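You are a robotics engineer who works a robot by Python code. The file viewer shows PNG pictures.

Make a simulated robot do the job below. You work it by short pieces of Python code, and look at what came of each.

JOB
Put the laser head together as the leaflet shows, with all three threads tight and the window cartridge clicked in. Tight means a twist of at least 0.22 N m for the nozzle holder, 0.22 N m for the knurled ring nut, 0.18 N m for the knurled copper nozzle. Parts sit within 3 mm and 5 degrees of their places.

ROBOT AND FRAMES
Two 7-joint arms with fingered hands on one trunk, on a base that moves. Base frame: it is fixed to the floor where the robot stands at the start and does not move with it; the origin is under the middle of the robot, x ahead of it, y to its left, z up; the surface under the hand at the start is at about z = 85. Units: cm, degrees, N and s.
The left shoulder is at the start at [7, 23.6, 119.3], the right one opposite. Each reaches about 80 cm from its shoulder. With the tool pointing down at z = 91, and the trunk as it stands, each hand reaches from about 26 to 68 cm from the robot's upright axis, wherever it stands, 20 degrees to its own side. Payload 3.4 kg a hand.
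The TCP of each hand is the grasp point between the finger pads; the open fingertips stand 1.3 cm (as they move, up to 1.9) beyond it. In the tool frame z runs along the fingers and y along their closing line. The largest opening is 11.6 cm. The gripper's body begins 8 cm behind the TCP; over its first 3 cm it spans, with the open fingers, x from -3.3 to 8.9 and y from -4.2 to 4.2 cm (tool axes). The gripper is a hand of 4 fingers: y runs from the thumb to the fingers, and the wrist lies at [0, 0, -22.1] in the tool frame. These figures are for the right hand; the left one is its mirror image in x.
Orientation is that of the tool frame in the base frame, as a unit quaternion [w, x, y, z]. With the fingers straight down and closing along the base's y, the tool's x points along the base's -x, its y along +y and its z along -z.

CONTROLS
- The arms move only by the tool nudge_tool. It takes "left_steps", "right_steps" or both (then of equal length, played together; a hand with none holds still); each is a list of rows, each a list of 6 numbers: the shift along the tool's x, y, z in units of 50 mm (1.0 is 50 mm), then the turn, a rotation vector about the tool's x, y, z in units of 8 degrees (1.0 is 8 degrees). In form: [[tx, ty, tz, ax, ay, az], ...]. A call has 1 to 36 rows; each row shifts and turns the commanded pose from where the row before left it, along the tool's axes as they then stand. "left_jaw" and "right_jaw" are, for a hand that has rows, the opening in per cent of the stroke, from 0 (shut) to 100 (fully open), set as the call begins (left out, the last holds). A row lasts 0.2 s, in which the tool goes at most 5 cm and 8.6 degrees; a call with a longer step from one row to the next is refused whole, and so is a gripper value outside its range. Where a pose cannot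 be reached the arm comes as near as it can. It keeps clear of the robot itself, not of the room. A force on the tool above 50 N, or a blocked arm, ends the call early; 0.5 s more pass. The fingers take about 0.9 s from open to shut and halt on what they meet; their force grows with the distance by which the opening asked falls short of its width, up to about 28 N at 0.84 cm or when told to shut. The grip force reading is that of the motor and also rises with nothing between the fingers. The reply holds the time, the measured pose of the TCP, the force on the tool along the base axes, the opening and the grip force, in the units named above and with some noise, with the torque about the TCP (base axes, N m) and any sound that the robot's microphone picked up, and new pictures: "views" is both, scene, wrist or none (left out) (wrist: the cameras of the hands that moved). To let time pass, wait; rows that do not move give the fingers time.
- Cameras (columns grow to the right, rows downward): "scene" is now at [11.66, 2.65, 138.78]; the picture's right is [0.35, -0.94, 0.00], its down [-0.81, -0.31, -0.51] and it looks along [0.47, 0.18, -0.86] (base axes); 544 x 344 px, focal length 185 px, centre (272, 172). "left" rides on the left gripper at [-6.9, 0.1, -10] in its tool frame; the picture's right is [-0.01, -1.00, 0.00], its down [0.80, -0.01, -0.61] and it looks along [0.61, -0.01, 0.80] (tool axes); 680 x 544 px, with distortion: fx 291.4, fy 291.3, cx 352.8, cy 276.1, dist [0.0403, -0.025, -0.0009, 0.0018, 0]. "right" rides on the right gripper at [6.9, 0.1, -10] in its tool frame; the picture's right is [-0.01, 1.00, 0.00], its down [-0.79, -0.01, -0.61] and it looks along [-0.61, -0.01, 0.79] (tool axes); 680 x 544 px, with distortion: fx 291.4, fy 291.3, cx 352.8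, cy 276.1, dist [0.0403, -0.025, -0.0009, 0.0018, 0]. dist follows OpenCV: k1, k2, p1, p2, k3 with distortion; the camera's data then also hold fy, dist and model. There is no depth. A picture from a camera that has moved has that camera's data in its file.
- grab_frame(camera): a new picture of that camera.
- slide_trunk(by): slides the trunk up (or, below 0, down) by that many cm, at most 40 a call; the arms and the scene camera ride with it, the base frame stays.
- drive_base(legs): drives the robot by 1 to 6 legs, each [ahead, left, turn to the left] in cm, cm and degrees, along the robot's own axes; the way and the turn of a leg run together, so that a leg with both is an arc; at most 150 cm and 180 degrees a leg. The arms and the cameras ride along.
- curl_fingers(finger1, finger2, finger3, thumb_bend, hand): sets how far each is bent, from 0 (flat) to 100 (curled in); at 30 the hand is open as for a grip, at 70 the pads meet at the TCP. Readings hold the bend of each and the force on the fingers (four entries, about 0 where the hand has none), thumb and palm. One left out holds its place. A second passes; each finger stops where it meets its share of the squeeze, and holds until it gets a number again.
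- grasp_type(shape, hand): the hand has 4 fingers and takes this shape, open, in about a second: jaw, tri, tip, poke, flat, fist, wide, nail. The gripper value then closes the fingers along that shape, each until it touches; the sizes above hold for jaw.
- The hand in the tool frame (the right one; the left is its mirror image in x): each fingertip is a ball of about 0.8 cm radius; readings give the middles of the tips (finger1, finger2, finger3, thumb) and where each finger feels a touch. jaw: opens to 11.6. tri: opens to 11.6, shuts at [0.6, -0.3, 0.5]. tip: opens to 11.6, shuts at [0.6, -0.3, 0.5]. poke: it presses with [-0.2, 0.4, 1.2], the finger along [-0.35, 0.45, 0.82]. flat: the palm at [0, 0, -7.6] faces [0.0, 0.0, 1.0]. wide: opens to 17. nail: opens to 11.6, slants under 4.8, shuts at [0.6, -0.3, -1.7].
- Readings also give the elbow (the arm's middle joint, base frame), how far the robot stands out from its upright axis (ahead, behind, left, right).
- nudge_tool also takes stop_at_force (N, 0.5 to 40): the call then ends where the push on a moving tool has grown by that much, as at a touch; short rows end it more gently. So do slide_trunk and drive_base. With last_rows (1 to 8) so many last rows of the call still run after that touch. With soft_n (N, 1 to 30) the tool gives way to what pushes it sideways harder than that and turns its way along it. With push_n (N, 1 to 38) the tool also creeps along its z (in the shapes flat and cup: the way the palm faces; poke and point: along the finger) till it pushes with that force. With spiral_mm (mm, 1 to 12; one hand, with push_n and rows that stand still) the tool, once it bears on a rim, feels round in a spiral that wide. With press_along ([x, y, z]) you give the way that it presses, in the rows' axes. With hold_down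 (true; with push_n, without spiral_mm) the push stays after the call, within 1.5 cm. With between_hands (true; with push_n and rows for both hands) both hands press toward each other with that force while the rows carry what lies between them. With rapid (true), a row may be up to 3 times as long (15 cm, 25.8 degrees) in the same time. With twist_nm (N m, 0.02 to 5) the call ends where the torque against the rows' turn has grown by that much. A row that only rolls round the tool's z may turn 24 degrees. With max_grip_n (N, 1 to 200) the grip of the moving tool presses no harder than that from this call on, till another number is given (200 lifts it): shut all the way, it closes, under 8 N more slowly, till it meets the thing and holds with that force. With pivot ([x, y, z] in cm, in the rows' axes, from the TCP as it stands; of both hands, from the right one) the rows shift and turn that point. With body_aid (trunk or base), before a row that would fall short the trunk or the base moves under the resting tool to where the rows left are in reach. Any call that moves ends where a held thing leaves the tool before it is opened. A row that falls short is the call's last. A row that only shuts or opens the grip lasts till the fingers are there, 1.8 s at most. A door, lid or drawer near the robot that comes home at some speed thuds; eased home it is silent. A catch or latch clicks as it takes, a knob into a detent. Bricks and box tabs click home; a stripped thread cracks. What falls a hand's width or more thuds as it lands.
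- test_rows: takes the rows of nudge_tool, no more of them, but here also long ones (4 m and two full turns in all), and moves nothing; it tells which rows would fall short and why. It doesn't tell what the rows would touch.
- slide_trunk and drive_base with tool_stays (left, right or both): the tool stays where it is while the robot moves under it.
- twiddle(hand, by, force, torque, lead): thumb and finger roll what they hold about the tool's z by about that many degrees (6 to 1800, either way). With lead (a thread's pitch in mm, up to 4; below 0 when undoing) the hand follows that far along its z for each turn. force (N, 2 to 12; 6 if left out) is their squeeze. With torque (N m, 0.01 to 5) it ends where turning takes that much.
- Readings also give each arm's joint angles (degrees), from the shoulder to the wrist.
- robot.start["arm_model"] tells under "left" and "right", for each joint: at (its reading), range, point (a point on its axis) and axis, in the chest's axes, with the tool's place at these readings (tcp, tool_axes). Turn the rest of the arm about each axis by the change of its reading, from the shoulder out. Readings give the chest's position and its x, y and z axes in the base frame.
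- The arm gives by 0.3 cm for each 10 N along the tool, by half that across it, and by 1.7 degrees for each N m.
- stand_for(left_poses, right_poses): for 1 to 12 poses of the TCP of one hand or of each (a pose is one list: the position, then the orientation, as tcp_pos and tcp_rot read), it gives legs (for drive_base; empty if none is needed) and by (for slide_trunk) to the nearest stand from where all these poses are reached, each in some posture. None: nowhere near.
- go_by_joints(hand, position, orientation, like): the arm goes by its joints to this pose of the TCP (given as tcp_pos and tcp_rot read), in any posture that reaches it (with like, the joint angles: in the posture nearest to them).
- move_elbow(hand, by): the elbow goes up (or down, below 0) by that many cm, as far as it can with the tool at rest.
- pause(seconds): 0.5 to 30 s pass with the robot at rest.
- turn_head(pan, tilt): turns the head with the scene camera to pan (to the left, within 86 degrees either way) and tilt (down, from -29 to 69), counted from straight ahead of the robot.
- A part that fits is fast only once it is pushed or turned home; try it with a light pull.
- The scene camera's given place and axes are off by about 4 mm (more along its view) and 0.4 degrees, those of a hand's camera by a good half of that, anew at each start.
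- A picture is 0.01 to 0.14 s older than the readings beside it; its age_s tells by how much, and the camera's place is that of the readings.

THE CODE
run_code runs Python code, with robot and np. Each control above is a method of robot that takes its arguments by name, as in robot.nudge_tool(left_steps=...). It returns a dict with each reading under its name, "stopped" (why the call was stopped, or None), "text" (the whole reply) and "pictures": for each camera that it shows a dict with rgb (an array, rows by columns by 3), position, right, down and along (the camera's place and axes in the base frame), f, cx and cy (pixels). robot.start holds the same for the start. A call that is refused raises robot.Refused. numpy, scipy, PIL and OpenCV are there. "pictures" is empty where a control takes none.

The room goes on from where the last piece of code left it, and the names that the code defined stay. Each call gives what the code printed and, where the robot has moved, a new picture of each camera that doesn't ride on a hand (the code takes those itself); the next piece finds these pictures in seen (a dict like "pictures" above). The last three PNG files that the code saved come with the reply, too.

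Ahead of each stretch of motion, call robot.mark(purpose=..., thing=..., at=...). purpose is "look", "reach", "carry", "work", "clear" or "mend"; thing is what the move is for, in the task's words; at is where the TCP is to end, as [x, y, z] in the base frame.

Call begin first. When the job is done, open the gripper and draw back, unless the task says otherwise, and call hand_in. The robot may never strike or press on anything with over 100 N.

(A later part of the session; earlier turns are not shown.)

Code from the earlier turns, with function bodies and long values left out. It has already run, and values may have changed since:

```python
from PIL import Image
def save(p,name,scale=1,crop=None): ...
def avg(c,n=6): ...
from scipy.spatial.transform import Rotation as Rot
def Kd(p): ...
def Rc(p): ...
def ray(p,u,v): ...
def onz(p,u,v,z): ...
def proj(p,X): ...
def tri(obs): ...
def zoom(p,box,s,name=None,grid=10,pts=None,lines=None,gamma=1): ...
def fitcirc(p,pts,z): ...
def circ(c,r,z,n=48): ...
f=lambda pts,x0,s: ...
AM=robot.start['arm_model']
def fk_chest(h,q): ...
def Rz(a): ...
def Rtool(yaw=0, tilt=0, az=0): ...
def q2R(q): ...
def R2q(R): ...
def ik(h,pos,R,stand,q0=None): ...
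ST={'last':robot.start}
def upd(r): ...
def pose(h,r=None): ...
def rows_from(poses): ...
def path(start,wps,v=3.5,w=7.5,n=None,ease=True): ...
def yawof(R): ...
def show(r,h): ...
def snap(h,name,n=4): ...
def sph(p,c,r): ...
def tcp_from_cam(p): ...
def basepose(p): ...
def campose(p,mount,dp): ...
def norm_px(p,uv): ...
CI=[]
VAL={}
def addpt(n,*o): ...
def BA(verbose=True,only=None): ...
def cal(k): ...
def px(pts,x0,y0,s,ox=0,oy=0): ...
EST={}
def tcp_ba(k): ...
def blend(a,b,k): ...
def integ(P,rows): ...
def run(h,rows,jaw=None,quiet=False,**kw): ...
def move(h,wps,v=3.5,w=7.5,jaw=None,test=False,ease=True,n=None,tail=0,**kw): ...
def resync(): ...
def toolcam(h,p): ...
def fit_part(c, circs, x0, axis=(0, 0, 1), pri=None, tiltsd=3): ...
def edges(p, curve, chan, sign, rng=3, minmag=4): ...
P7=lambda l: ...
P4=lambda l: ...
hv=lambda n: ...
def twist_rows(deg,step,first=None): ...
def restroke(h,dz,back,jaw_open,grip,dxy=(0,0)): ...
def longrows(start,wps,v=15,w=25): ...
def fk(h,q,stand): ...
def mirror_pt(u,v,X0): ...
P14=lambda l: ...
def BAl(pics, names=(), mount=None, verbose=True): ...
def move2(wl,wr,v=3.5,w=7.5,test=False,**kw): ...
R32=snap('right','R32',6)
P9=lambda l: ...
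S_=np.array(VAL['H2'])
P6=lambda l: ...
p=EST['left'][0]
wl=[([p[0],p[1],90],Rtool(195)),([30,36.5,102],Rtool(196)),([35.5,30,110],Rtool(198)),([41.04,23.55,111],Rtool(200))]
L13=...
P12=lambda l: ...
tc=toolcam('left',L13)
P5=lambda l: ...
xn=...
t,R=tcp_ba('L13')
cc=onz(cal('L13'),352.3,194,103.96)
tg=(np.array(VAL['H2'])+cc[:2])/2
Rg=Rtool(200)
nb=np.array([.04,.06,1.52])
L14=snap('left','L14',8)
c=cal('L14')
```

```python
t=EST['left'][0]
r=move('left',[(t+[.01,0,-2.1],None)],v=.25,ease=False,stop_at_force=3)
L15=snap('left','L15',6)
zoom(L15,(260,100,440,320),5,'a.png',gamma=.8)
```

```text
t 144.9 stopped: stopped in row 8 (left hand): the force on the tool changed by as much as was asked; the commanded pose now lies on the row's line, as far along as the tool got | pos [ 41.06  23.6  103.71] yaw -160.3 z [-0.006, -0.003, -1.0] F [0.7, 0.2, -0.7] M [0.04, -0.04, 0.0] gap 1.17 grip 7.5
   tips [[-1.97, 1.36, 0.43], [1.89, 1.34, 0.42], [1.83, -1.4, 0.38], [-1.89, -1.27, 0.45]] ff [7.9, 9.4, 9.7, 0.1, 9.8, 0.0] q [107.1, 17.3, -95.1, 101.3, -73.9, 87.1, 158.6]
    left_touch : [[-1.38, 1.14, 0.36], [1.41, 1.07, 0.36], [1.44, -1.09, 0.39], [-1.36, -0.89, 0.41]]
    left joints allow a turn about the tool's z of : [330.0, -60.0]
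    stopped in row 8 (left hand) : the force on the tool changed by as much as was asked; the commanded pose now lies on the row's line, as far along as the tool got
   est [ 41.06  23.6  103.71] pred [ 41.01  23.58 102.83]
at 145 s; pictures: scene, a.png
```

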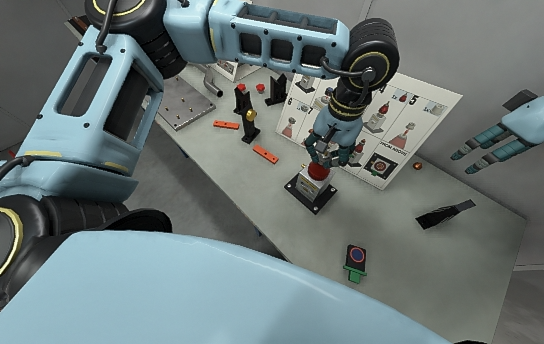

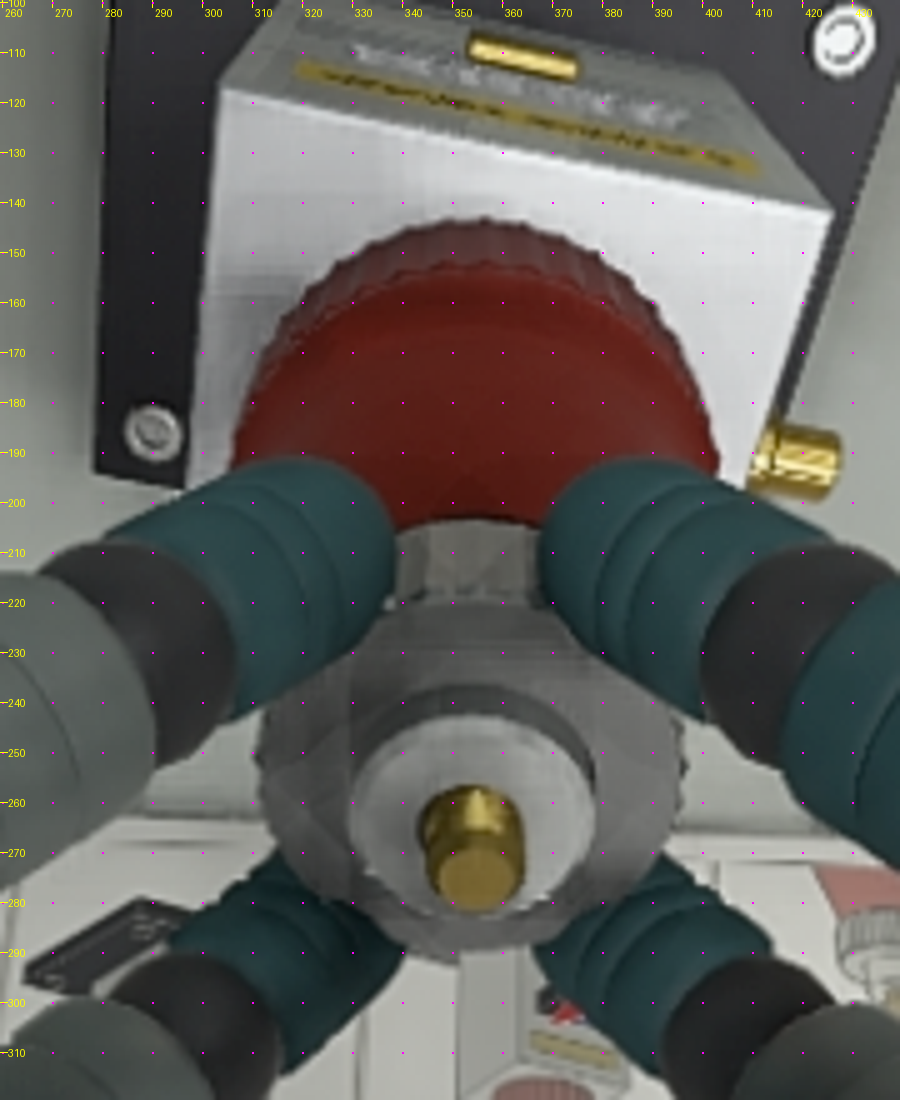

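```python
robot.mark(purpose="work",thing="knurled ring nut",at=[41.04,23.55,102.95])
r=run('left',[[0]*6]*5,push_n=4)
L16=snap('left','L16',6)
im=Image.new('RGB',(1400,1000))
for i,p in enumerate([L15,L16]): im.paste(zoom(p,(305,185,405,305),7,gamma=.7),(700*i,0))
im.save('a.png')
```

```text
t 146.5 stopped: None | pos [ 41.01  23.58 103.34] yaw -160.3 z [-0.004, -0.003, -1.0] F [1.8, 2.4, 5.1] M [0.04, -0.04, 0.0] gap 1.18 grip 6.7
   tips [[-1.97, 1.36, 0.43], [1.89, 1.34, 0.42], [1.83, -1.4, 0.38], [-1.89, -1.27, 0.45]] ff [7.9, 10.4, 10.9, 0.1, 11.1, 0.0] q [106.9, 17.3, -95.3, 101.6, -74.2, 86.7, 158.8]
    left_mean force : [1.57, 3.0, 2.34]
    left_touch : [[-1.44, 1.05, 0.46], [1.39, 1.03, 0.4], [1.46, -1.15, 0.36], [-1.4, -0.9, 0.41]]
    right_mean force : [-0.02, -0.18, 0.01]
    left joints allow a turn about the tool's z of : [330.0, -60.0]
   est [ 41.01  23.58 103.34] pred [ 41.06  23.6  103.71]
at 146 s; pictures: scene, a.png
```

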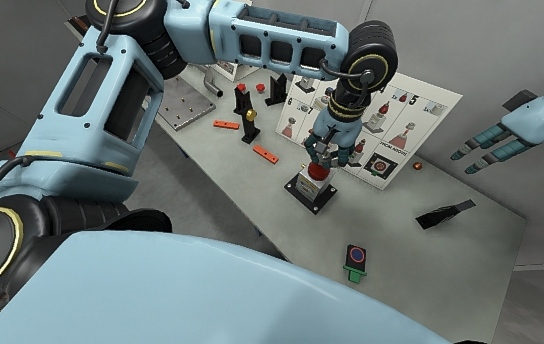

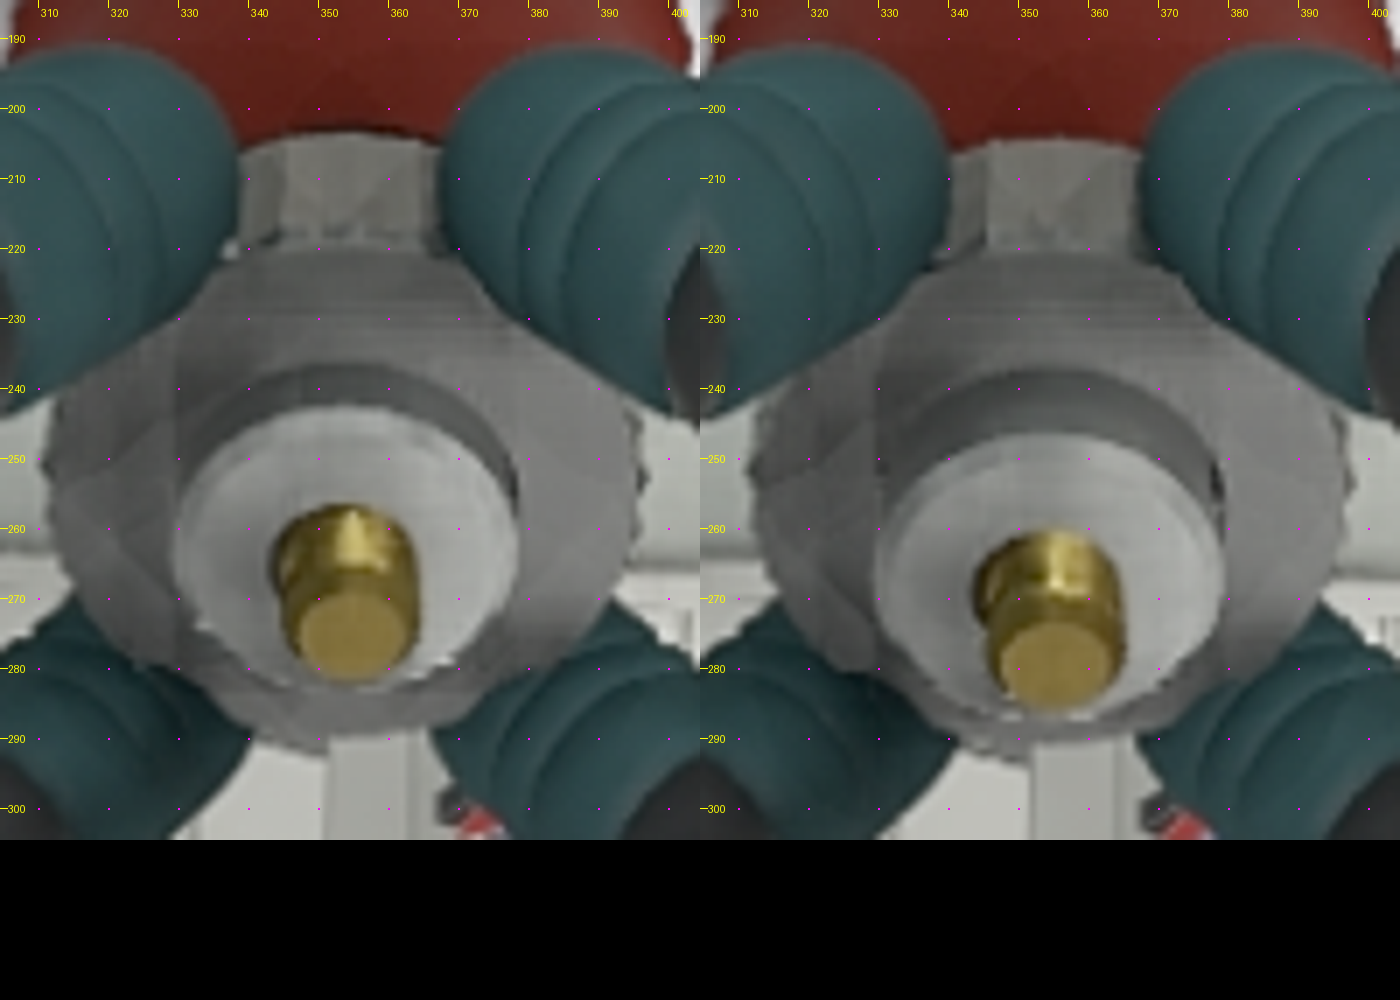

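```python
Rn=EST['left'][1]; d=Rn.T@np.array([.03,.05,0])/5
r=run('left',[[d[0],d[1],0,0,0,.9]]+twist_rows(312,12),push_n=3,twist_nm=0.13,pivot=[.05,0,0])
L17=snap('left','L17',6)
zoom(L17,(260,100,440,320),5,'a.png',gamma=.8)
```

```text
t 152.5 stopped: None | pos [ 40.92  23.52 103.43] yaw -119.6 z [0.001, -0.002, -1.0] F [-0.6, 2.0, 0.8] M [0.02, 0.0, 0.06] gap 1.18 grip 6.8
   tips [[-1.97, 1.36, 0.43], [1.89, 1.34, 0.42], [1.83, -1.4, 0.38], [-1.89, -1.27, 0.45]] ff [8.2, 10.6, 9.6, 0.1, 10.5, 0.0] q [92.3, 17.1, -81.0, 101.8, -85.9, 98.8, -158.4]
    left_touch : [[-1.39, 1.2, 0.37], [1.39, 1.09, 0.34], [1.39, -1.03, 0.43], [-1.42, -0.93, 0.41]]
    left joints allow a turn about the tool's z of : [10.0, -330.0]
   est [ 40.92  23.52 103.43] pred [ 41.04  23.63 103.34]
at 152 s; pictures: scene, a.png
```

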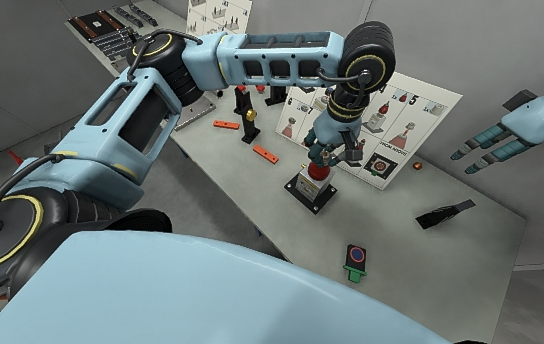

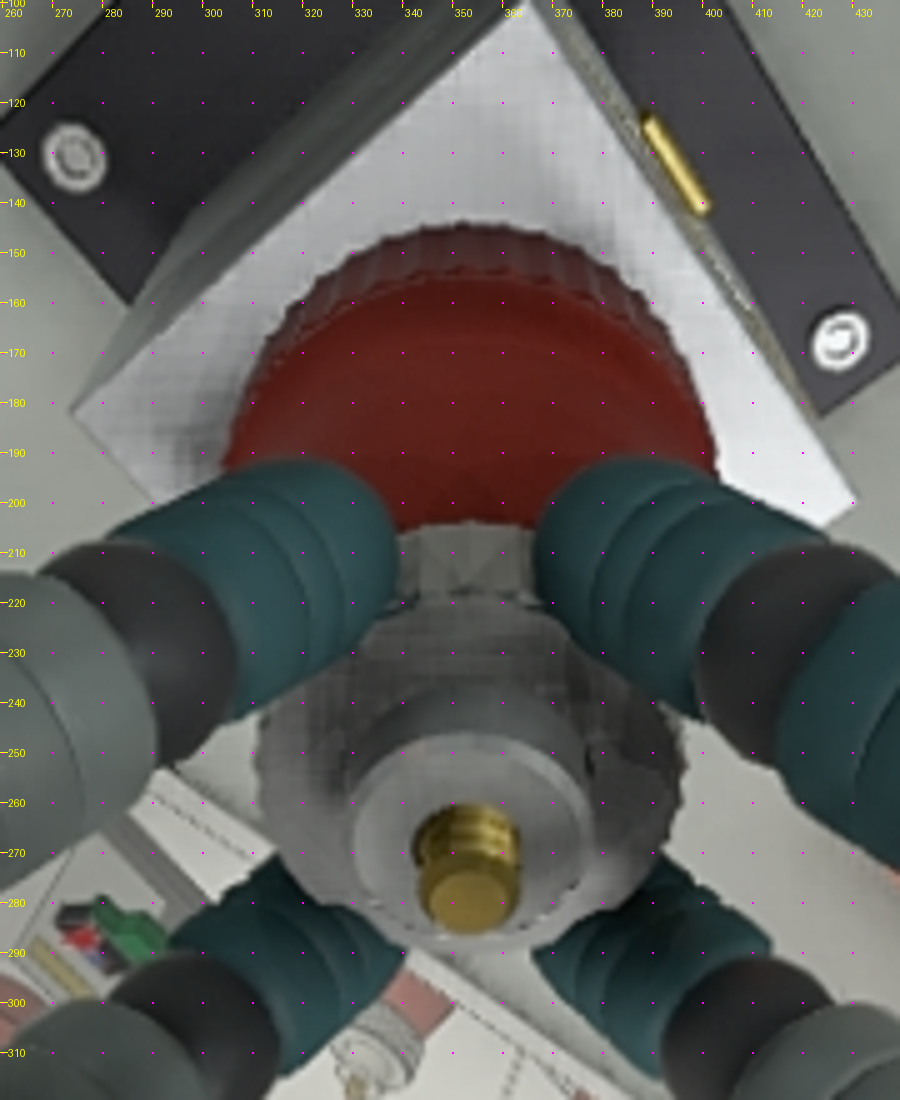

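```python
r=restroke('left',0.0,320,34,7,dxy=(.04,.05))
if r['stopped'] is None:
    L18=snap('left','L18',6)
    r=run('left',[[0,0,0,0,0,.9]]+twist_rows(312,12),push_n=3,twist_nm=0.13)
    L19=snap('left','L19',6)
    im=Image.new('RGB',(1400,850))
    for i,p in enumerate([L18,L19]): im.paste(zoom(p,(305,185,405,305),7,gamma=.7),(700*i,0))
    im.save('a.png')
```

```text
t 157.3 stopped: None | pos [ 41.04  23.48 103.42] yaw -159.1 z [-0.002, 0.002, -1.0] F [0.4, 0.2, -0.3] M [0.0, -0.02, -0.01] gap 4.11 grip 0.1
   tips [[-1.87, 2.83, 0.4], [1.94, 2.75, 0.39], [1.87, -2.88, 0.41], [-1.93, -2.86, 0.47]] ff [0.0, 0.0, 0.1, 0.0, 0.0, 0.0] q [103.9, 17.5, -91.9, 101.3, -76.7, 89.7, 160.5]
    left joints allow a turn about the tool's z of : [330.0, -10.0]
   est [ 40.98  23.54 103.43] pred [ 40.96  23.57 103.43]
t 159.2 stopped: None | pos [ 41.1   23.55 103.18] yaw -159.3 z [-0.002, -0.0, -1.0] F [0.3, 1.2, 0.0] M [0.02, 0.02, -0.02] gap 1.63 grip 7.3
   tips [[-1.95, 1.56, 0.35], [1.86, 1.37, 0.43], [1.93, -1.27, 0.37], [-1.89, -1.48, 0.41]] ff [4.9, 5.3, 5.6, 0.1, 6.0, 0.0] q [103.8, 17.5, -91.9, 101.3, -76.8, 89.7, 160.3]
    left_mean force : [0.07, 0.56, -0.05]
    left_touch : [[-1.44, 1.24, 0.41], [1.41, 1.1, 0.42], [1.43, -0.92, 0.42], [-1.5, -1.11, 0.43]]
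    right_mean force : [0.14, 0.01, -0.01]
    left joints allow a turn about the tool's z of : [330.0, -10.0]
   est [ 41.02  23.55 103.35] pred [ 40.98  23.54 103.43]
t 165.2 stopped: None | pos [ 41.04  23.57 103.03] yaw -118.9 z [-0.002, 0.003, -1.0] F [-0.8, 0.7, 3.3] M [0.03, -0.02, 0.04] gap 1.62 grip 7.1
   tips [[-1.95, 1.56, 0.35], [1.86, 1.37, 0.43], [1.89, -1.16, 0.35], [-1.92, -1.45, 0.36]] ff [6.4, 6.7, 6.8, 0.0, 6.5, 0.1] q [91.6, 16.8, -80.1, 101.5, -86.5, 100.0, -157.7]
    left_touch : [[-1.39, 1.21, 0.4], [1.35, 1.12, 0.41], [1.52, -0.91, 0.36], [-1.53, -0.93, 0.44]]
    left joints allow a turn about the tool's z of : [10.0, -330.0]
   est [ 41.04  23.57 103.03] pred [ 41.02  23.55 103.35]
at 165 s; pictures: scene, a.png
```

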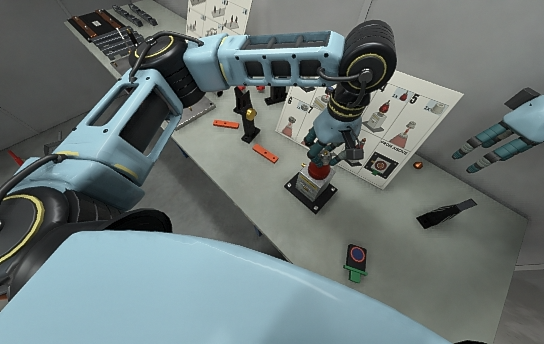

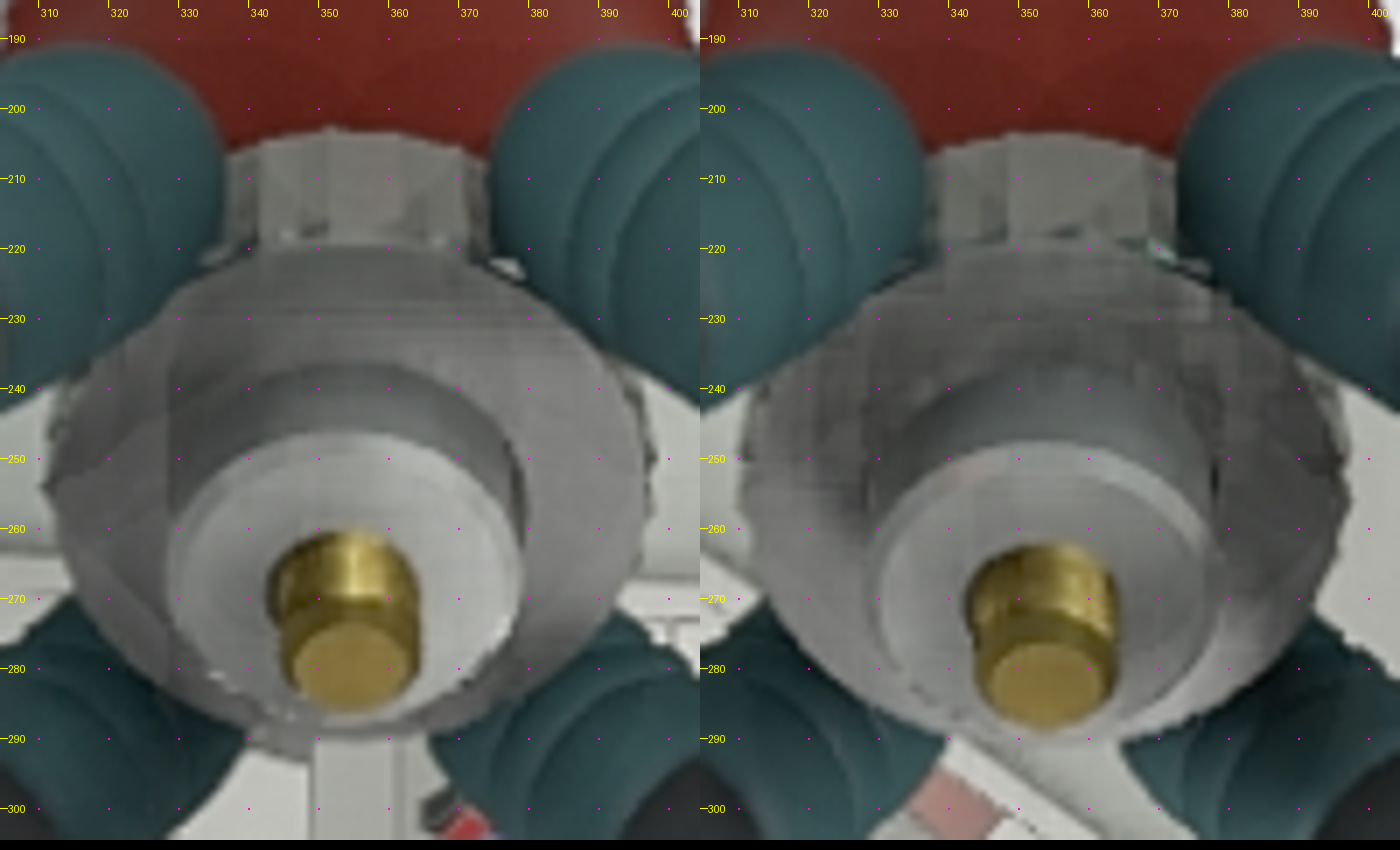

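```python
r=restroke('left',0.12,320,34,7)
if r['stopped'] is None:
    r=run('left',[[0,0,0,0,0,.9]]+twist_rows(312,10.5),push_n=3,twist_nm=0.13)
    L20=snap('left','L20',6)
    im=Image.new('RGB',(1400,850))
    for i,p in enumerate([L19,L20]): im.paste(zoom(p,(305,185,405,305),7,gamma=.7),(700*i,0))
    im.save('a.png')
```

```text
t 169.1 stopped: None | pos [ 41.16  23.63 103.12] yaw -158.4 z [-0.005, 0.003, -1.0] F [-0.2, 0.1, 0.1] M [0.01, -0.03, -0.01] gap 4.15 grip 0.0
   tips [[-1.95, 2.78, 0.43], [1.9, 2.84, 0.38], [1.87, -2.73, 0.41], [-1.87, -2.74, 0.35]] ff [0.0, 0.0, 0.0, 0.0, 0.0, 0.0] q [100.8, 17.6, -89.1, 101.3, -79.2, 92.1, 161.7]
    left joints allow a turn about the tool's z of : [330.0, -10.0]
   est [ 41.08  23.59 103.14] pred [ 41.04  23.57 103.15]
t 170.8 stopped: None | pos [ 41.13  23.59 103.  ] yaw -158.6 z [-0.003, 0.004, -1.0] F [-0.7, 0.1, 0.3] M [0.03, 0.01, -0.02] gap 1.72 grip 6.6
   tips [[-1.85, 1.48, 0.4], [1.88, 1.28, 0.39], [1.87, -1.3, 0.34], [-1.87, -1.46, 0.41]] ff [5.3, 4.2, 5.2, 0.1, 4.7, 0.0] q [100.7, 17.5, -89.2, 101.3, -79.3, 92.0, 161.5]
    left_mean force : [-0.09, -0.12, -0.02]
    left_touch : [[-1.52, 1.11, 0.38], [1.41, 0.99, 0.46], [1.43, -0.96, 0.39], [-1.42, -1.04, 0.43]]
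    right_mean force : [0.09, -0.04, -0.06]
    left joints allow a turn about the tool's z of : [330.0, -10.0]
   est [ 41.09  23.59 103.1 ] pred [ 41.08  23.59 103.14]
t 177.6 stopped: None | pos [ 41.12  23.5  102.83] yaw -118.0 z [-0.002, -0.001, -1.0] F [0.8, 1.0, 3.2] M [0.06, 0.02, 0.01] gap 1.69 grip 7.5
   tips [[-1.85, 1.48, 0.4], [1.88, 1.28, 0.39], [1.87, -1.3, 0.34], [-1.96, -1.47, 0.31]] ff [6.5, 5.4, 6.7, 0.1, 5.8, 0.0] q [90.9, 16.8, -79.7, 101.4, -87.1, 100.1, -157.0]
    left_touch : [[-1.52, 1.13, 0.41], [1.4, 0.9, 0.36], [1.41, -1.17, 0.34], [-1.55, -1.12, 0.31]]
    left joints allow a turn about the tool's z of : [10.0, -330.0]
   est [ 41.12  23.5  102.83] pred [ 41.09  23.59 103.1 ]
at 178 s; pictures: scene, a.png
```

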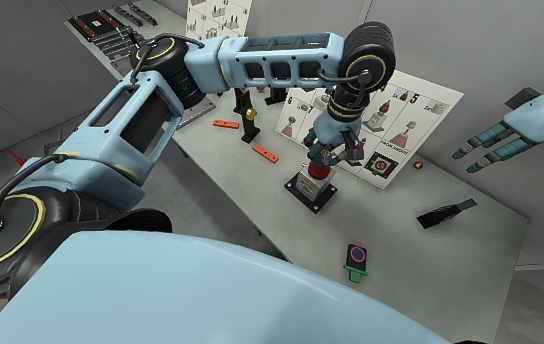

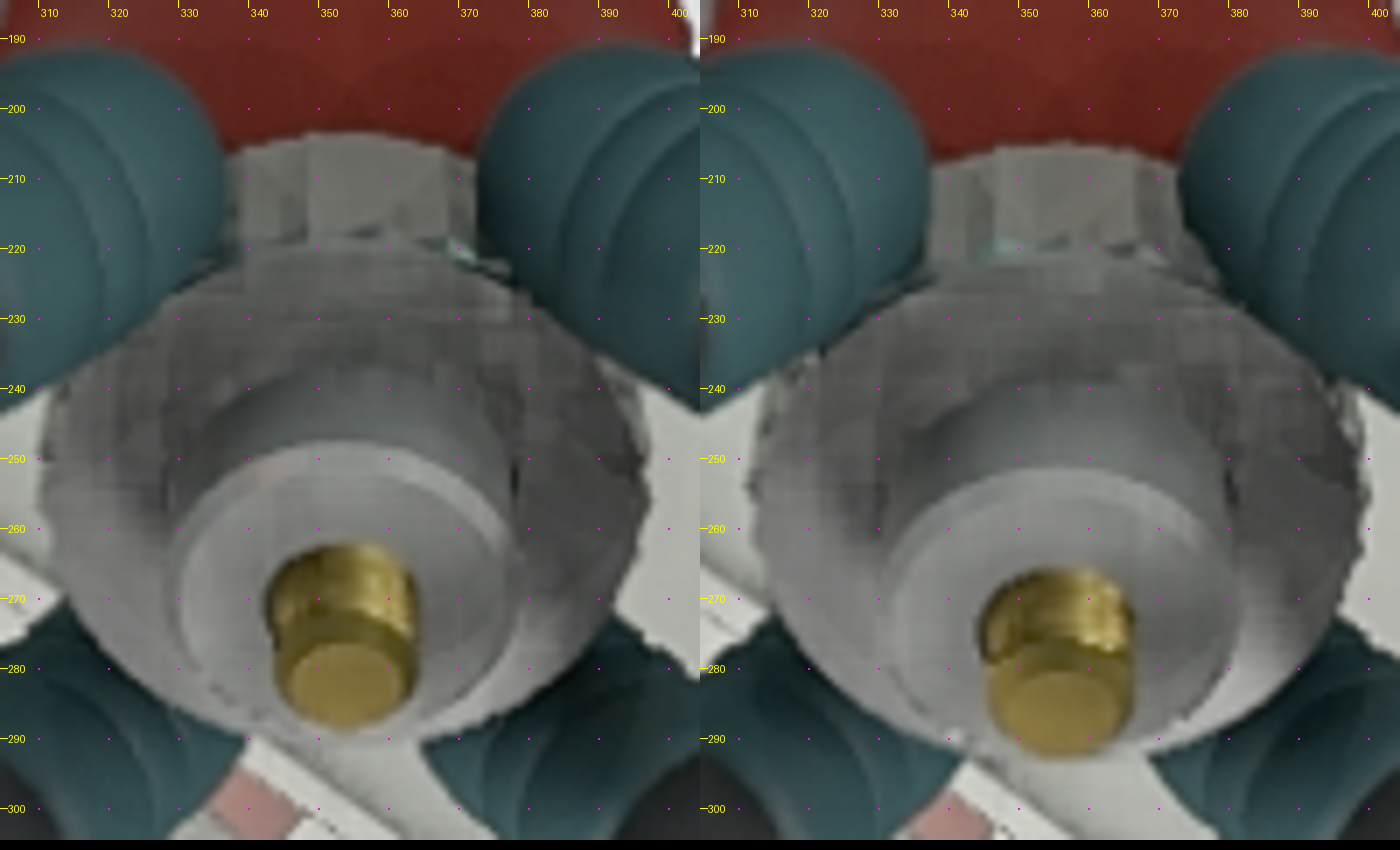

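```python
r=restroke('left',0.18,320,34,7,dxy=(-.04,.02))
if r['stopped'] is None:
    r=run('left',[[0,0,0,0,0,.6]]+twist_rows(245,7),push_n=3,twist_nm=0.15)
    L21=snap('left','L21',6)
    zoom(L21,(305,185,405,305),7,'a.png',gamma=.7)
```

```text
t 181.4 stopped: None | pos [ 41.15  23.53 102.84] yaw -157.9 z [0.0, 0.0, -1.0] F [-0.1, 0.2, -0.1] M [0.0, 0.01, 0.0] gap 4.17 grip 0.0
   tips [[-2.01, 2.73, 0.42], [1.85, 2.81, 0.45], [1.91, -2.81, 0.5], [-1.95, -2.76, 0.42]] ff [0.0, 0.1, 0.0, 0.0, 0.0, 0.0] q [99.0, 17.6, -87.5, 101.4, -80.7, 93.4, 162.6]
    left joints allow a turn about the tool's z of : [330.0, -10.0]
   est [ 41.1   23.52 102.96] pred [ 41.08  23.52 103.01]
t 183.2 stopped: None | pos [ 41.12  23.46 102.8 ] yaw -157.9 z [-0.002, 0.002, -1.0] F [1.4, -1.4, 0.8] M [-0.01, 0.01, 0.04] gap 1.84 grip 5.6
   tips [[-1.91, 1.67, 0.39], [1.86, 1.53, 0.39], [1.9, -1.4, 0.37], [-1.9, -1.61, 0.44]] ff [4.0, 2.5, 3.7, 0.1, 1.8, 0.1] q [99.0, 17.6, -87.5, 101.4, -80.7, 93.4, 162.7]
    left_mean force : [0.27, -0.08, 0.11]
    left_touch : [[-1.26, 1.34, 0.42], [1.31, 1.08, 0.36], [1.23, -1.17, 0.33], [-1.28, -1.26, 0.45]]
    right_mean force : [0.26, 0.28, 0.1]
    left joints allow a turn about the tool's z of : [330.0, -10.0]
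   est [ 41.11  23.5  102.91] pred [ 41.1   23.52 102.96]
t 188.6 stopped: stopped in row 23 (left hand): the torque grew by the amount asked; the commanded pose is now the measured one | pos [ 40.97  23.46 102.66] yaw 52.7 z [-0.008, -0.002, -1.0] F [-1.7, -1.9, 0.9] M [-0.02, 0.01, 0.12] gap 1.9 grip 6.9
   tips [[-1.92, 1.38, 0.37], [1.83, 1.31, 0.3], [1.94, -1.32, 0.43], [-1.9, -1.37, 0.3]] ff [6.3, 8.3, 6.3, 0.0, 5.7, 0.0] q [93.6, 17.0, -82.6, 101.2, -84.6, 97.8, 13.7]
    left_touch : [[-1.39, 1.14, 0.38], [1.47, 0.99, 0.26], [1.45, -0.98, 0.45], [-1.41, -1.12, 0.16]]
    left joints allow a turn about the tool's z of : [180.0, -160.0]
    stopped in row 23 (left hand) : the torque grew by the amount asked; the commanded pose is now the measured one
   est [ 40.97  23.46 102.66] pred [ 41.11  23.5  102.91]
at 189 s; pictures: scene, a.png
```

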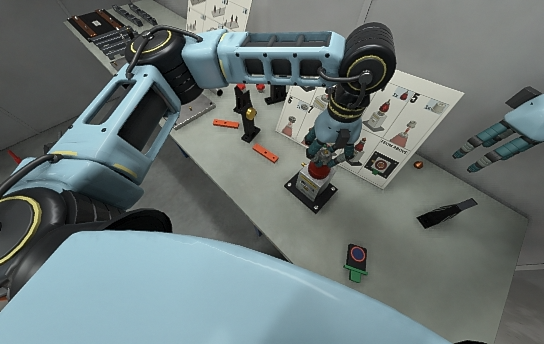

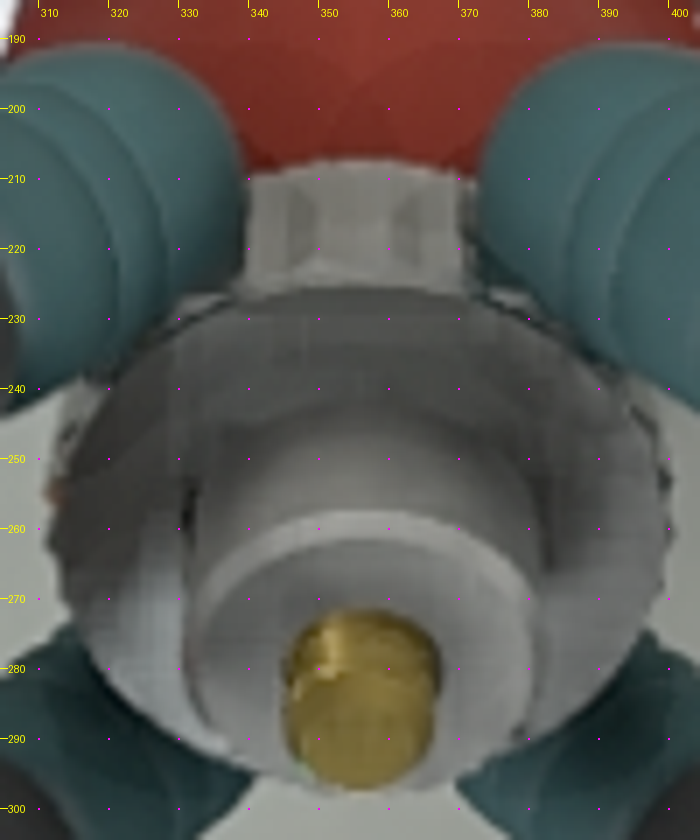

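```python
def tighten(h,target,step=3,nmax=10,grip=None,pivot=None):
    for i in range(nmax):
        kw={}
        if grip and i==0: kw=dict(jaw=0,max_grip_n=grip)
        if pivot is not None: kw['pivot']=pivot
        r=run(h,([[0]*6]*2 if grip and i==0 else [])+[[0,0,0,0,0,step/8],[0]*6],quiet=True,**kw)
        extra={k:r[k] for k in r if k not in robot.start and 'touch' not in k and 'mean' not in k and 'allow' not in k}
        print(r['clock'],r['stopped'],'yaw %.1f'%yawof(pose(h)[1]),r[h+'_moment'],r[h+'_ft_force'],r[h+'_finger forces'],extra)
        M=np.array(r[h+'_moment']); 
        if pivot is not None: M=M-np.cross(pose(h)[1]@np.array(pivot)/100,r[h+'_ft_force'])
        if M[2]>target or r['stopped']: break
    return r
r=tighten('left',0.32,step=2.5,nmax=8,grip=13)
L22=snap('left','L22',4); zoom(L22,(305,185,405,305),7,'a.png',gamma=.7)
```

```text
189.7 None yaw 50.8 [-0.01, -0.01, 0.22] [-2.2, -2.1, 1.1] [11.6, 15.0, 11.7, 0.0, 12.2, 0.0] {}
190.2 None yaw 48.4 [0.02, 0.01, 0.19] [-2.4, -1.3, 1.9] [11.6, 15.1, 11.7, 0.1, 12.4, 0.0] {}
190.7 None yaw 46.2 [0.0, 0.0, 0.18] [-2.6, -1.1, 1.4] [11.4, 15.3, 11.6, 0.0, 12.4, 0.0] {}
191.2 None yaw 43.5 [0.01, -0.01, 0.24] [-1.4, -1.3, 2.1] [11.3, 15.5, 11.5, 0.0, 12.8, 0.1] {}
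191.8 None yaw 40.9 [-0.04, 0.02, 0.25] [-2.1, -2.0, 2.7] [11.2, 15.9, 11.4, 0.1, 12.8, 0.0] {}
192.4 None yaw 38.5 [0.0, 0.02, 0.25] [-2.4, -1.3, -0.1] [10.9, 16.0, 11.2, 0.0, 12.7, 0.0] {}
192.9 None yaw 36.3 [0.02, -0.02, 0.27] [-2.6, -2.0, 2.0] [10.9, 16.3, 11.2, 0.0, 13.0, 0.1] {}
193.5 None yaw 33.6 [0.01, -0.01, 0.26] [-2.7, -1.4, 0.9] [11.2, 16.7, 11.1, 0.0, 13.0, 0.0] {}
at 194 s; pictures: scene, a.png
```

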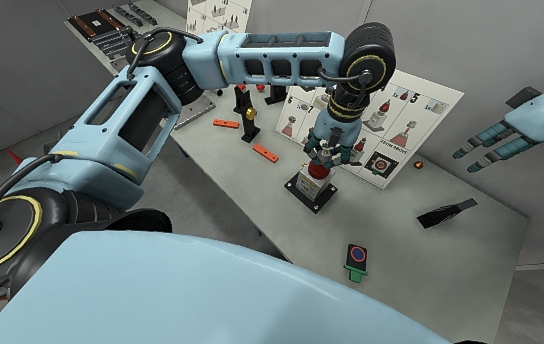

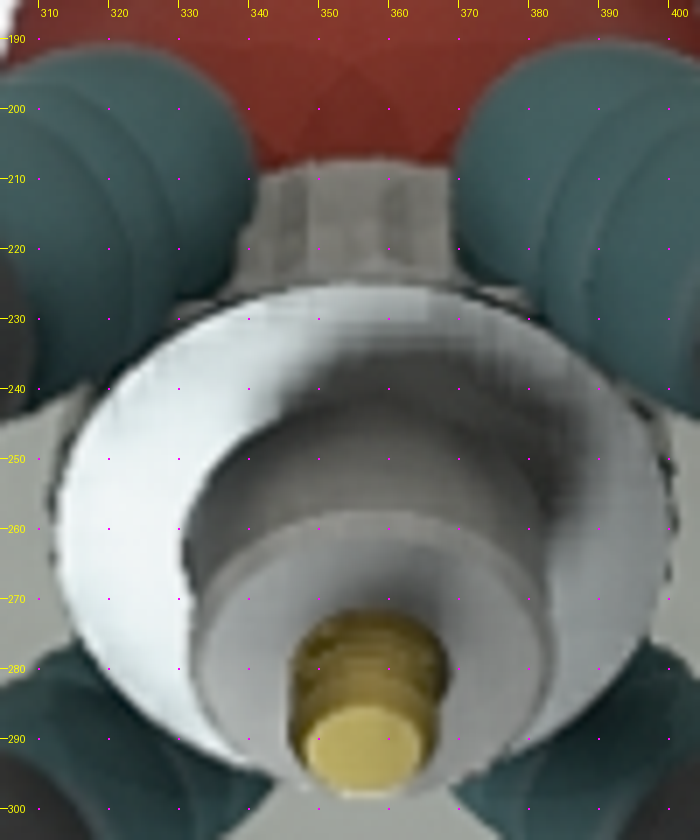

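```python
Rn=EST['left'][1]; d=Rn.T@np.array([-.035,-.025,0.03])/5
r=run('left',[[d[0],d[1],d[2],0,0,.4]]+twist_rows(11,3.7)+[[0]*6])
L23=snap('left','L23',4); zoom(L23,(305,185,405,305),7,'a.png',gamma=.7)
```

```text
t 194.8 stopped: None | pos [ 40.96  23.6  102.53] yaw 19.3 z [-0.01, -0.004, -1.0] F [-2.2, -1.4, 0.4] M [-0.03, -0.03, 0.34] gap 1.65 grip 13.2
   tips [[-1.92, 1.38, 0.37], [1.9, 1.12, 0.34], [1.88, -1.27, 0.37], [-2.05, -1.34, 0.17]] ff [10.5, 17.7, 11.2, 0.0, 14.5, 0.0] q [92.8, 17.1, -81.7, 101.3, -85.2, 98.5, -19.7]
    left_touch : [[-1.48, 0.95, 0.4], [1.41, 0.88, 0.27], [1.4, -0.91, 0.42], [-1.47, -1.11, 0.17]]
    left joints allow a turn about the tool's z of : [150.0, -190.0]
   est [ 40.93  23.5  102.64] pred [ 40.92  23.45 102.68]
at 195 s; pictures: scene, a.png
```

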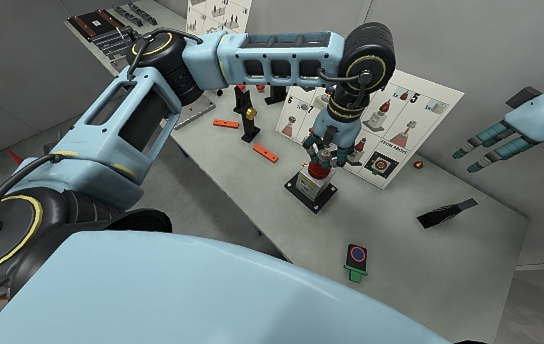

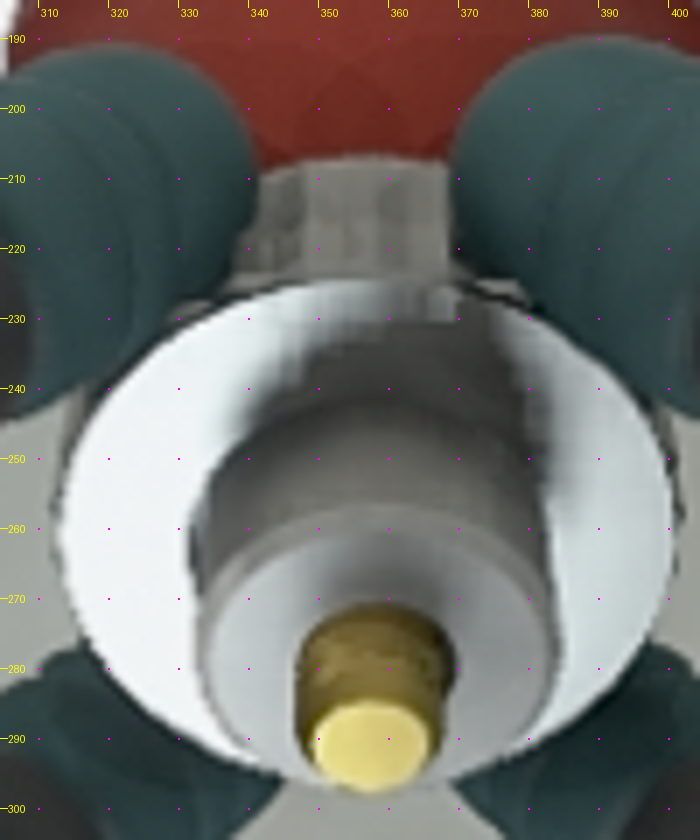

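```python
robot.mark(purpose="clear",thing="knurled ring nut",at=[41.0,23.5,109])
EST['left']=pose('left')
r=run('left',[[0]*6],jaw=45)
p=EST['left'][0]
r=move('left',[([p[0],p[1],106.5],None),([39,26.5,110],Rtool(35))],v=2.5)
L24=snap('left','L24',6); save(L24,'a.png',1.5)
S3=snap('scene','S3',6); c=cal('S3')
stand=(7.8,2.4,34,119.45)
ql=ST['last']['left_joint angles']; t,R,pts=fk('left',ql,stand)
def axis_of(h,q,i,stand):
    m=AM[h]; Rr=np.eye(3)
    for j in range(i):
        a=np.array(m['axis'][j]);a/=np.linalg.norm(a); Rr=Rr@Rot.from_rotvec(a*np.radians(q[j]-m['at'][j])).as_matrix()
    return Rz(stand[2])@Rr@np.array(m['axis'][i])
def disc(cen,ax,r):
    a=np.cross(ax,[0,0,1.]);a/=np.linalg.norm(a);b=np.cross(ax,a);tt=np.linspace(0,2*np.pi,40)
    return cen+r*(np.outer(np.cos(tt),a)+np.outer(np.sin(tt),b))
W=EST['left'][0]-22.1*EST['left'][1][:,2]; a6=axis_of('left',ql,5,stand); print(W,a6)
zoom(S3,(250,0,450,160),6,'b.png',lines=[proj(c,disc(W+s*a6,a6,4)) for s in (-3,3)],gamma=.6)
c32=cal('R32')
zoom(R32,(250,180,450,460),4,'c.png',gamma=.8)
```

```text
t 196.0 stopped: None | pos [ 41.01  23.6  102.52] yaw 18.9 z [-0.01, -0.002, -1.0] F [0.5, 1.2, 0.5] M [-0.01, 0.0, -0.02] gap 5.35 grip 0.1
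   tips [[-1.97, 3.49, 0.4], [1.91, 3.52, 0.45], [1.86, -3.51, 0.59], [-1.92, -3.51, 0.45]] ff [0.1, 0.0, 0.0, 0.0, 0.0, 0.0] q [92.8, 17.1, -81.7, 101.3, -85.3, 98.5, -20.1]
    left_mean force : [-1.42, -0.88, -0.13]
    right_mean force : [0.02, 0.13, 0.19]
    left joints allow a turn about the tool's z of : [150.0, -190.0]
   est [ 40.98  23.6  102.53] pred [ 40.96  23.6  102.53]
t 197.6 stopped: None | pos [ 39.15  26.54 110.16] yaw 34.6 z [0.009, -0.001, -1.0] F [-0.5, 0.3, 0.2] M [0.0, 0.05, 0.02] gap 5.25 grip 0.1
   tips [[-1.84, 3.35, 0.39], [1.89, 3.41, 0.48], [1.86, -3.51, 0.59], [-1.74, -3.45, 0.49]] ff [0.1, 0.1, 0.1, 0.1, 0.0, 0.1] q [101.9, 23.4, -79.2, 103.1, -76.0, 101.9, -7.1]
    left joints allow a turn about the tool's z of : [160.0, -220.0]
   est [ 39.05  26.51 110.05] pred [ 39.   26.5 110. ]
[ 38.99  26.52 132.15] [0.75 0.67 0.01]
at 198 s; pictures: scene, a.png, b.png, c.png
```

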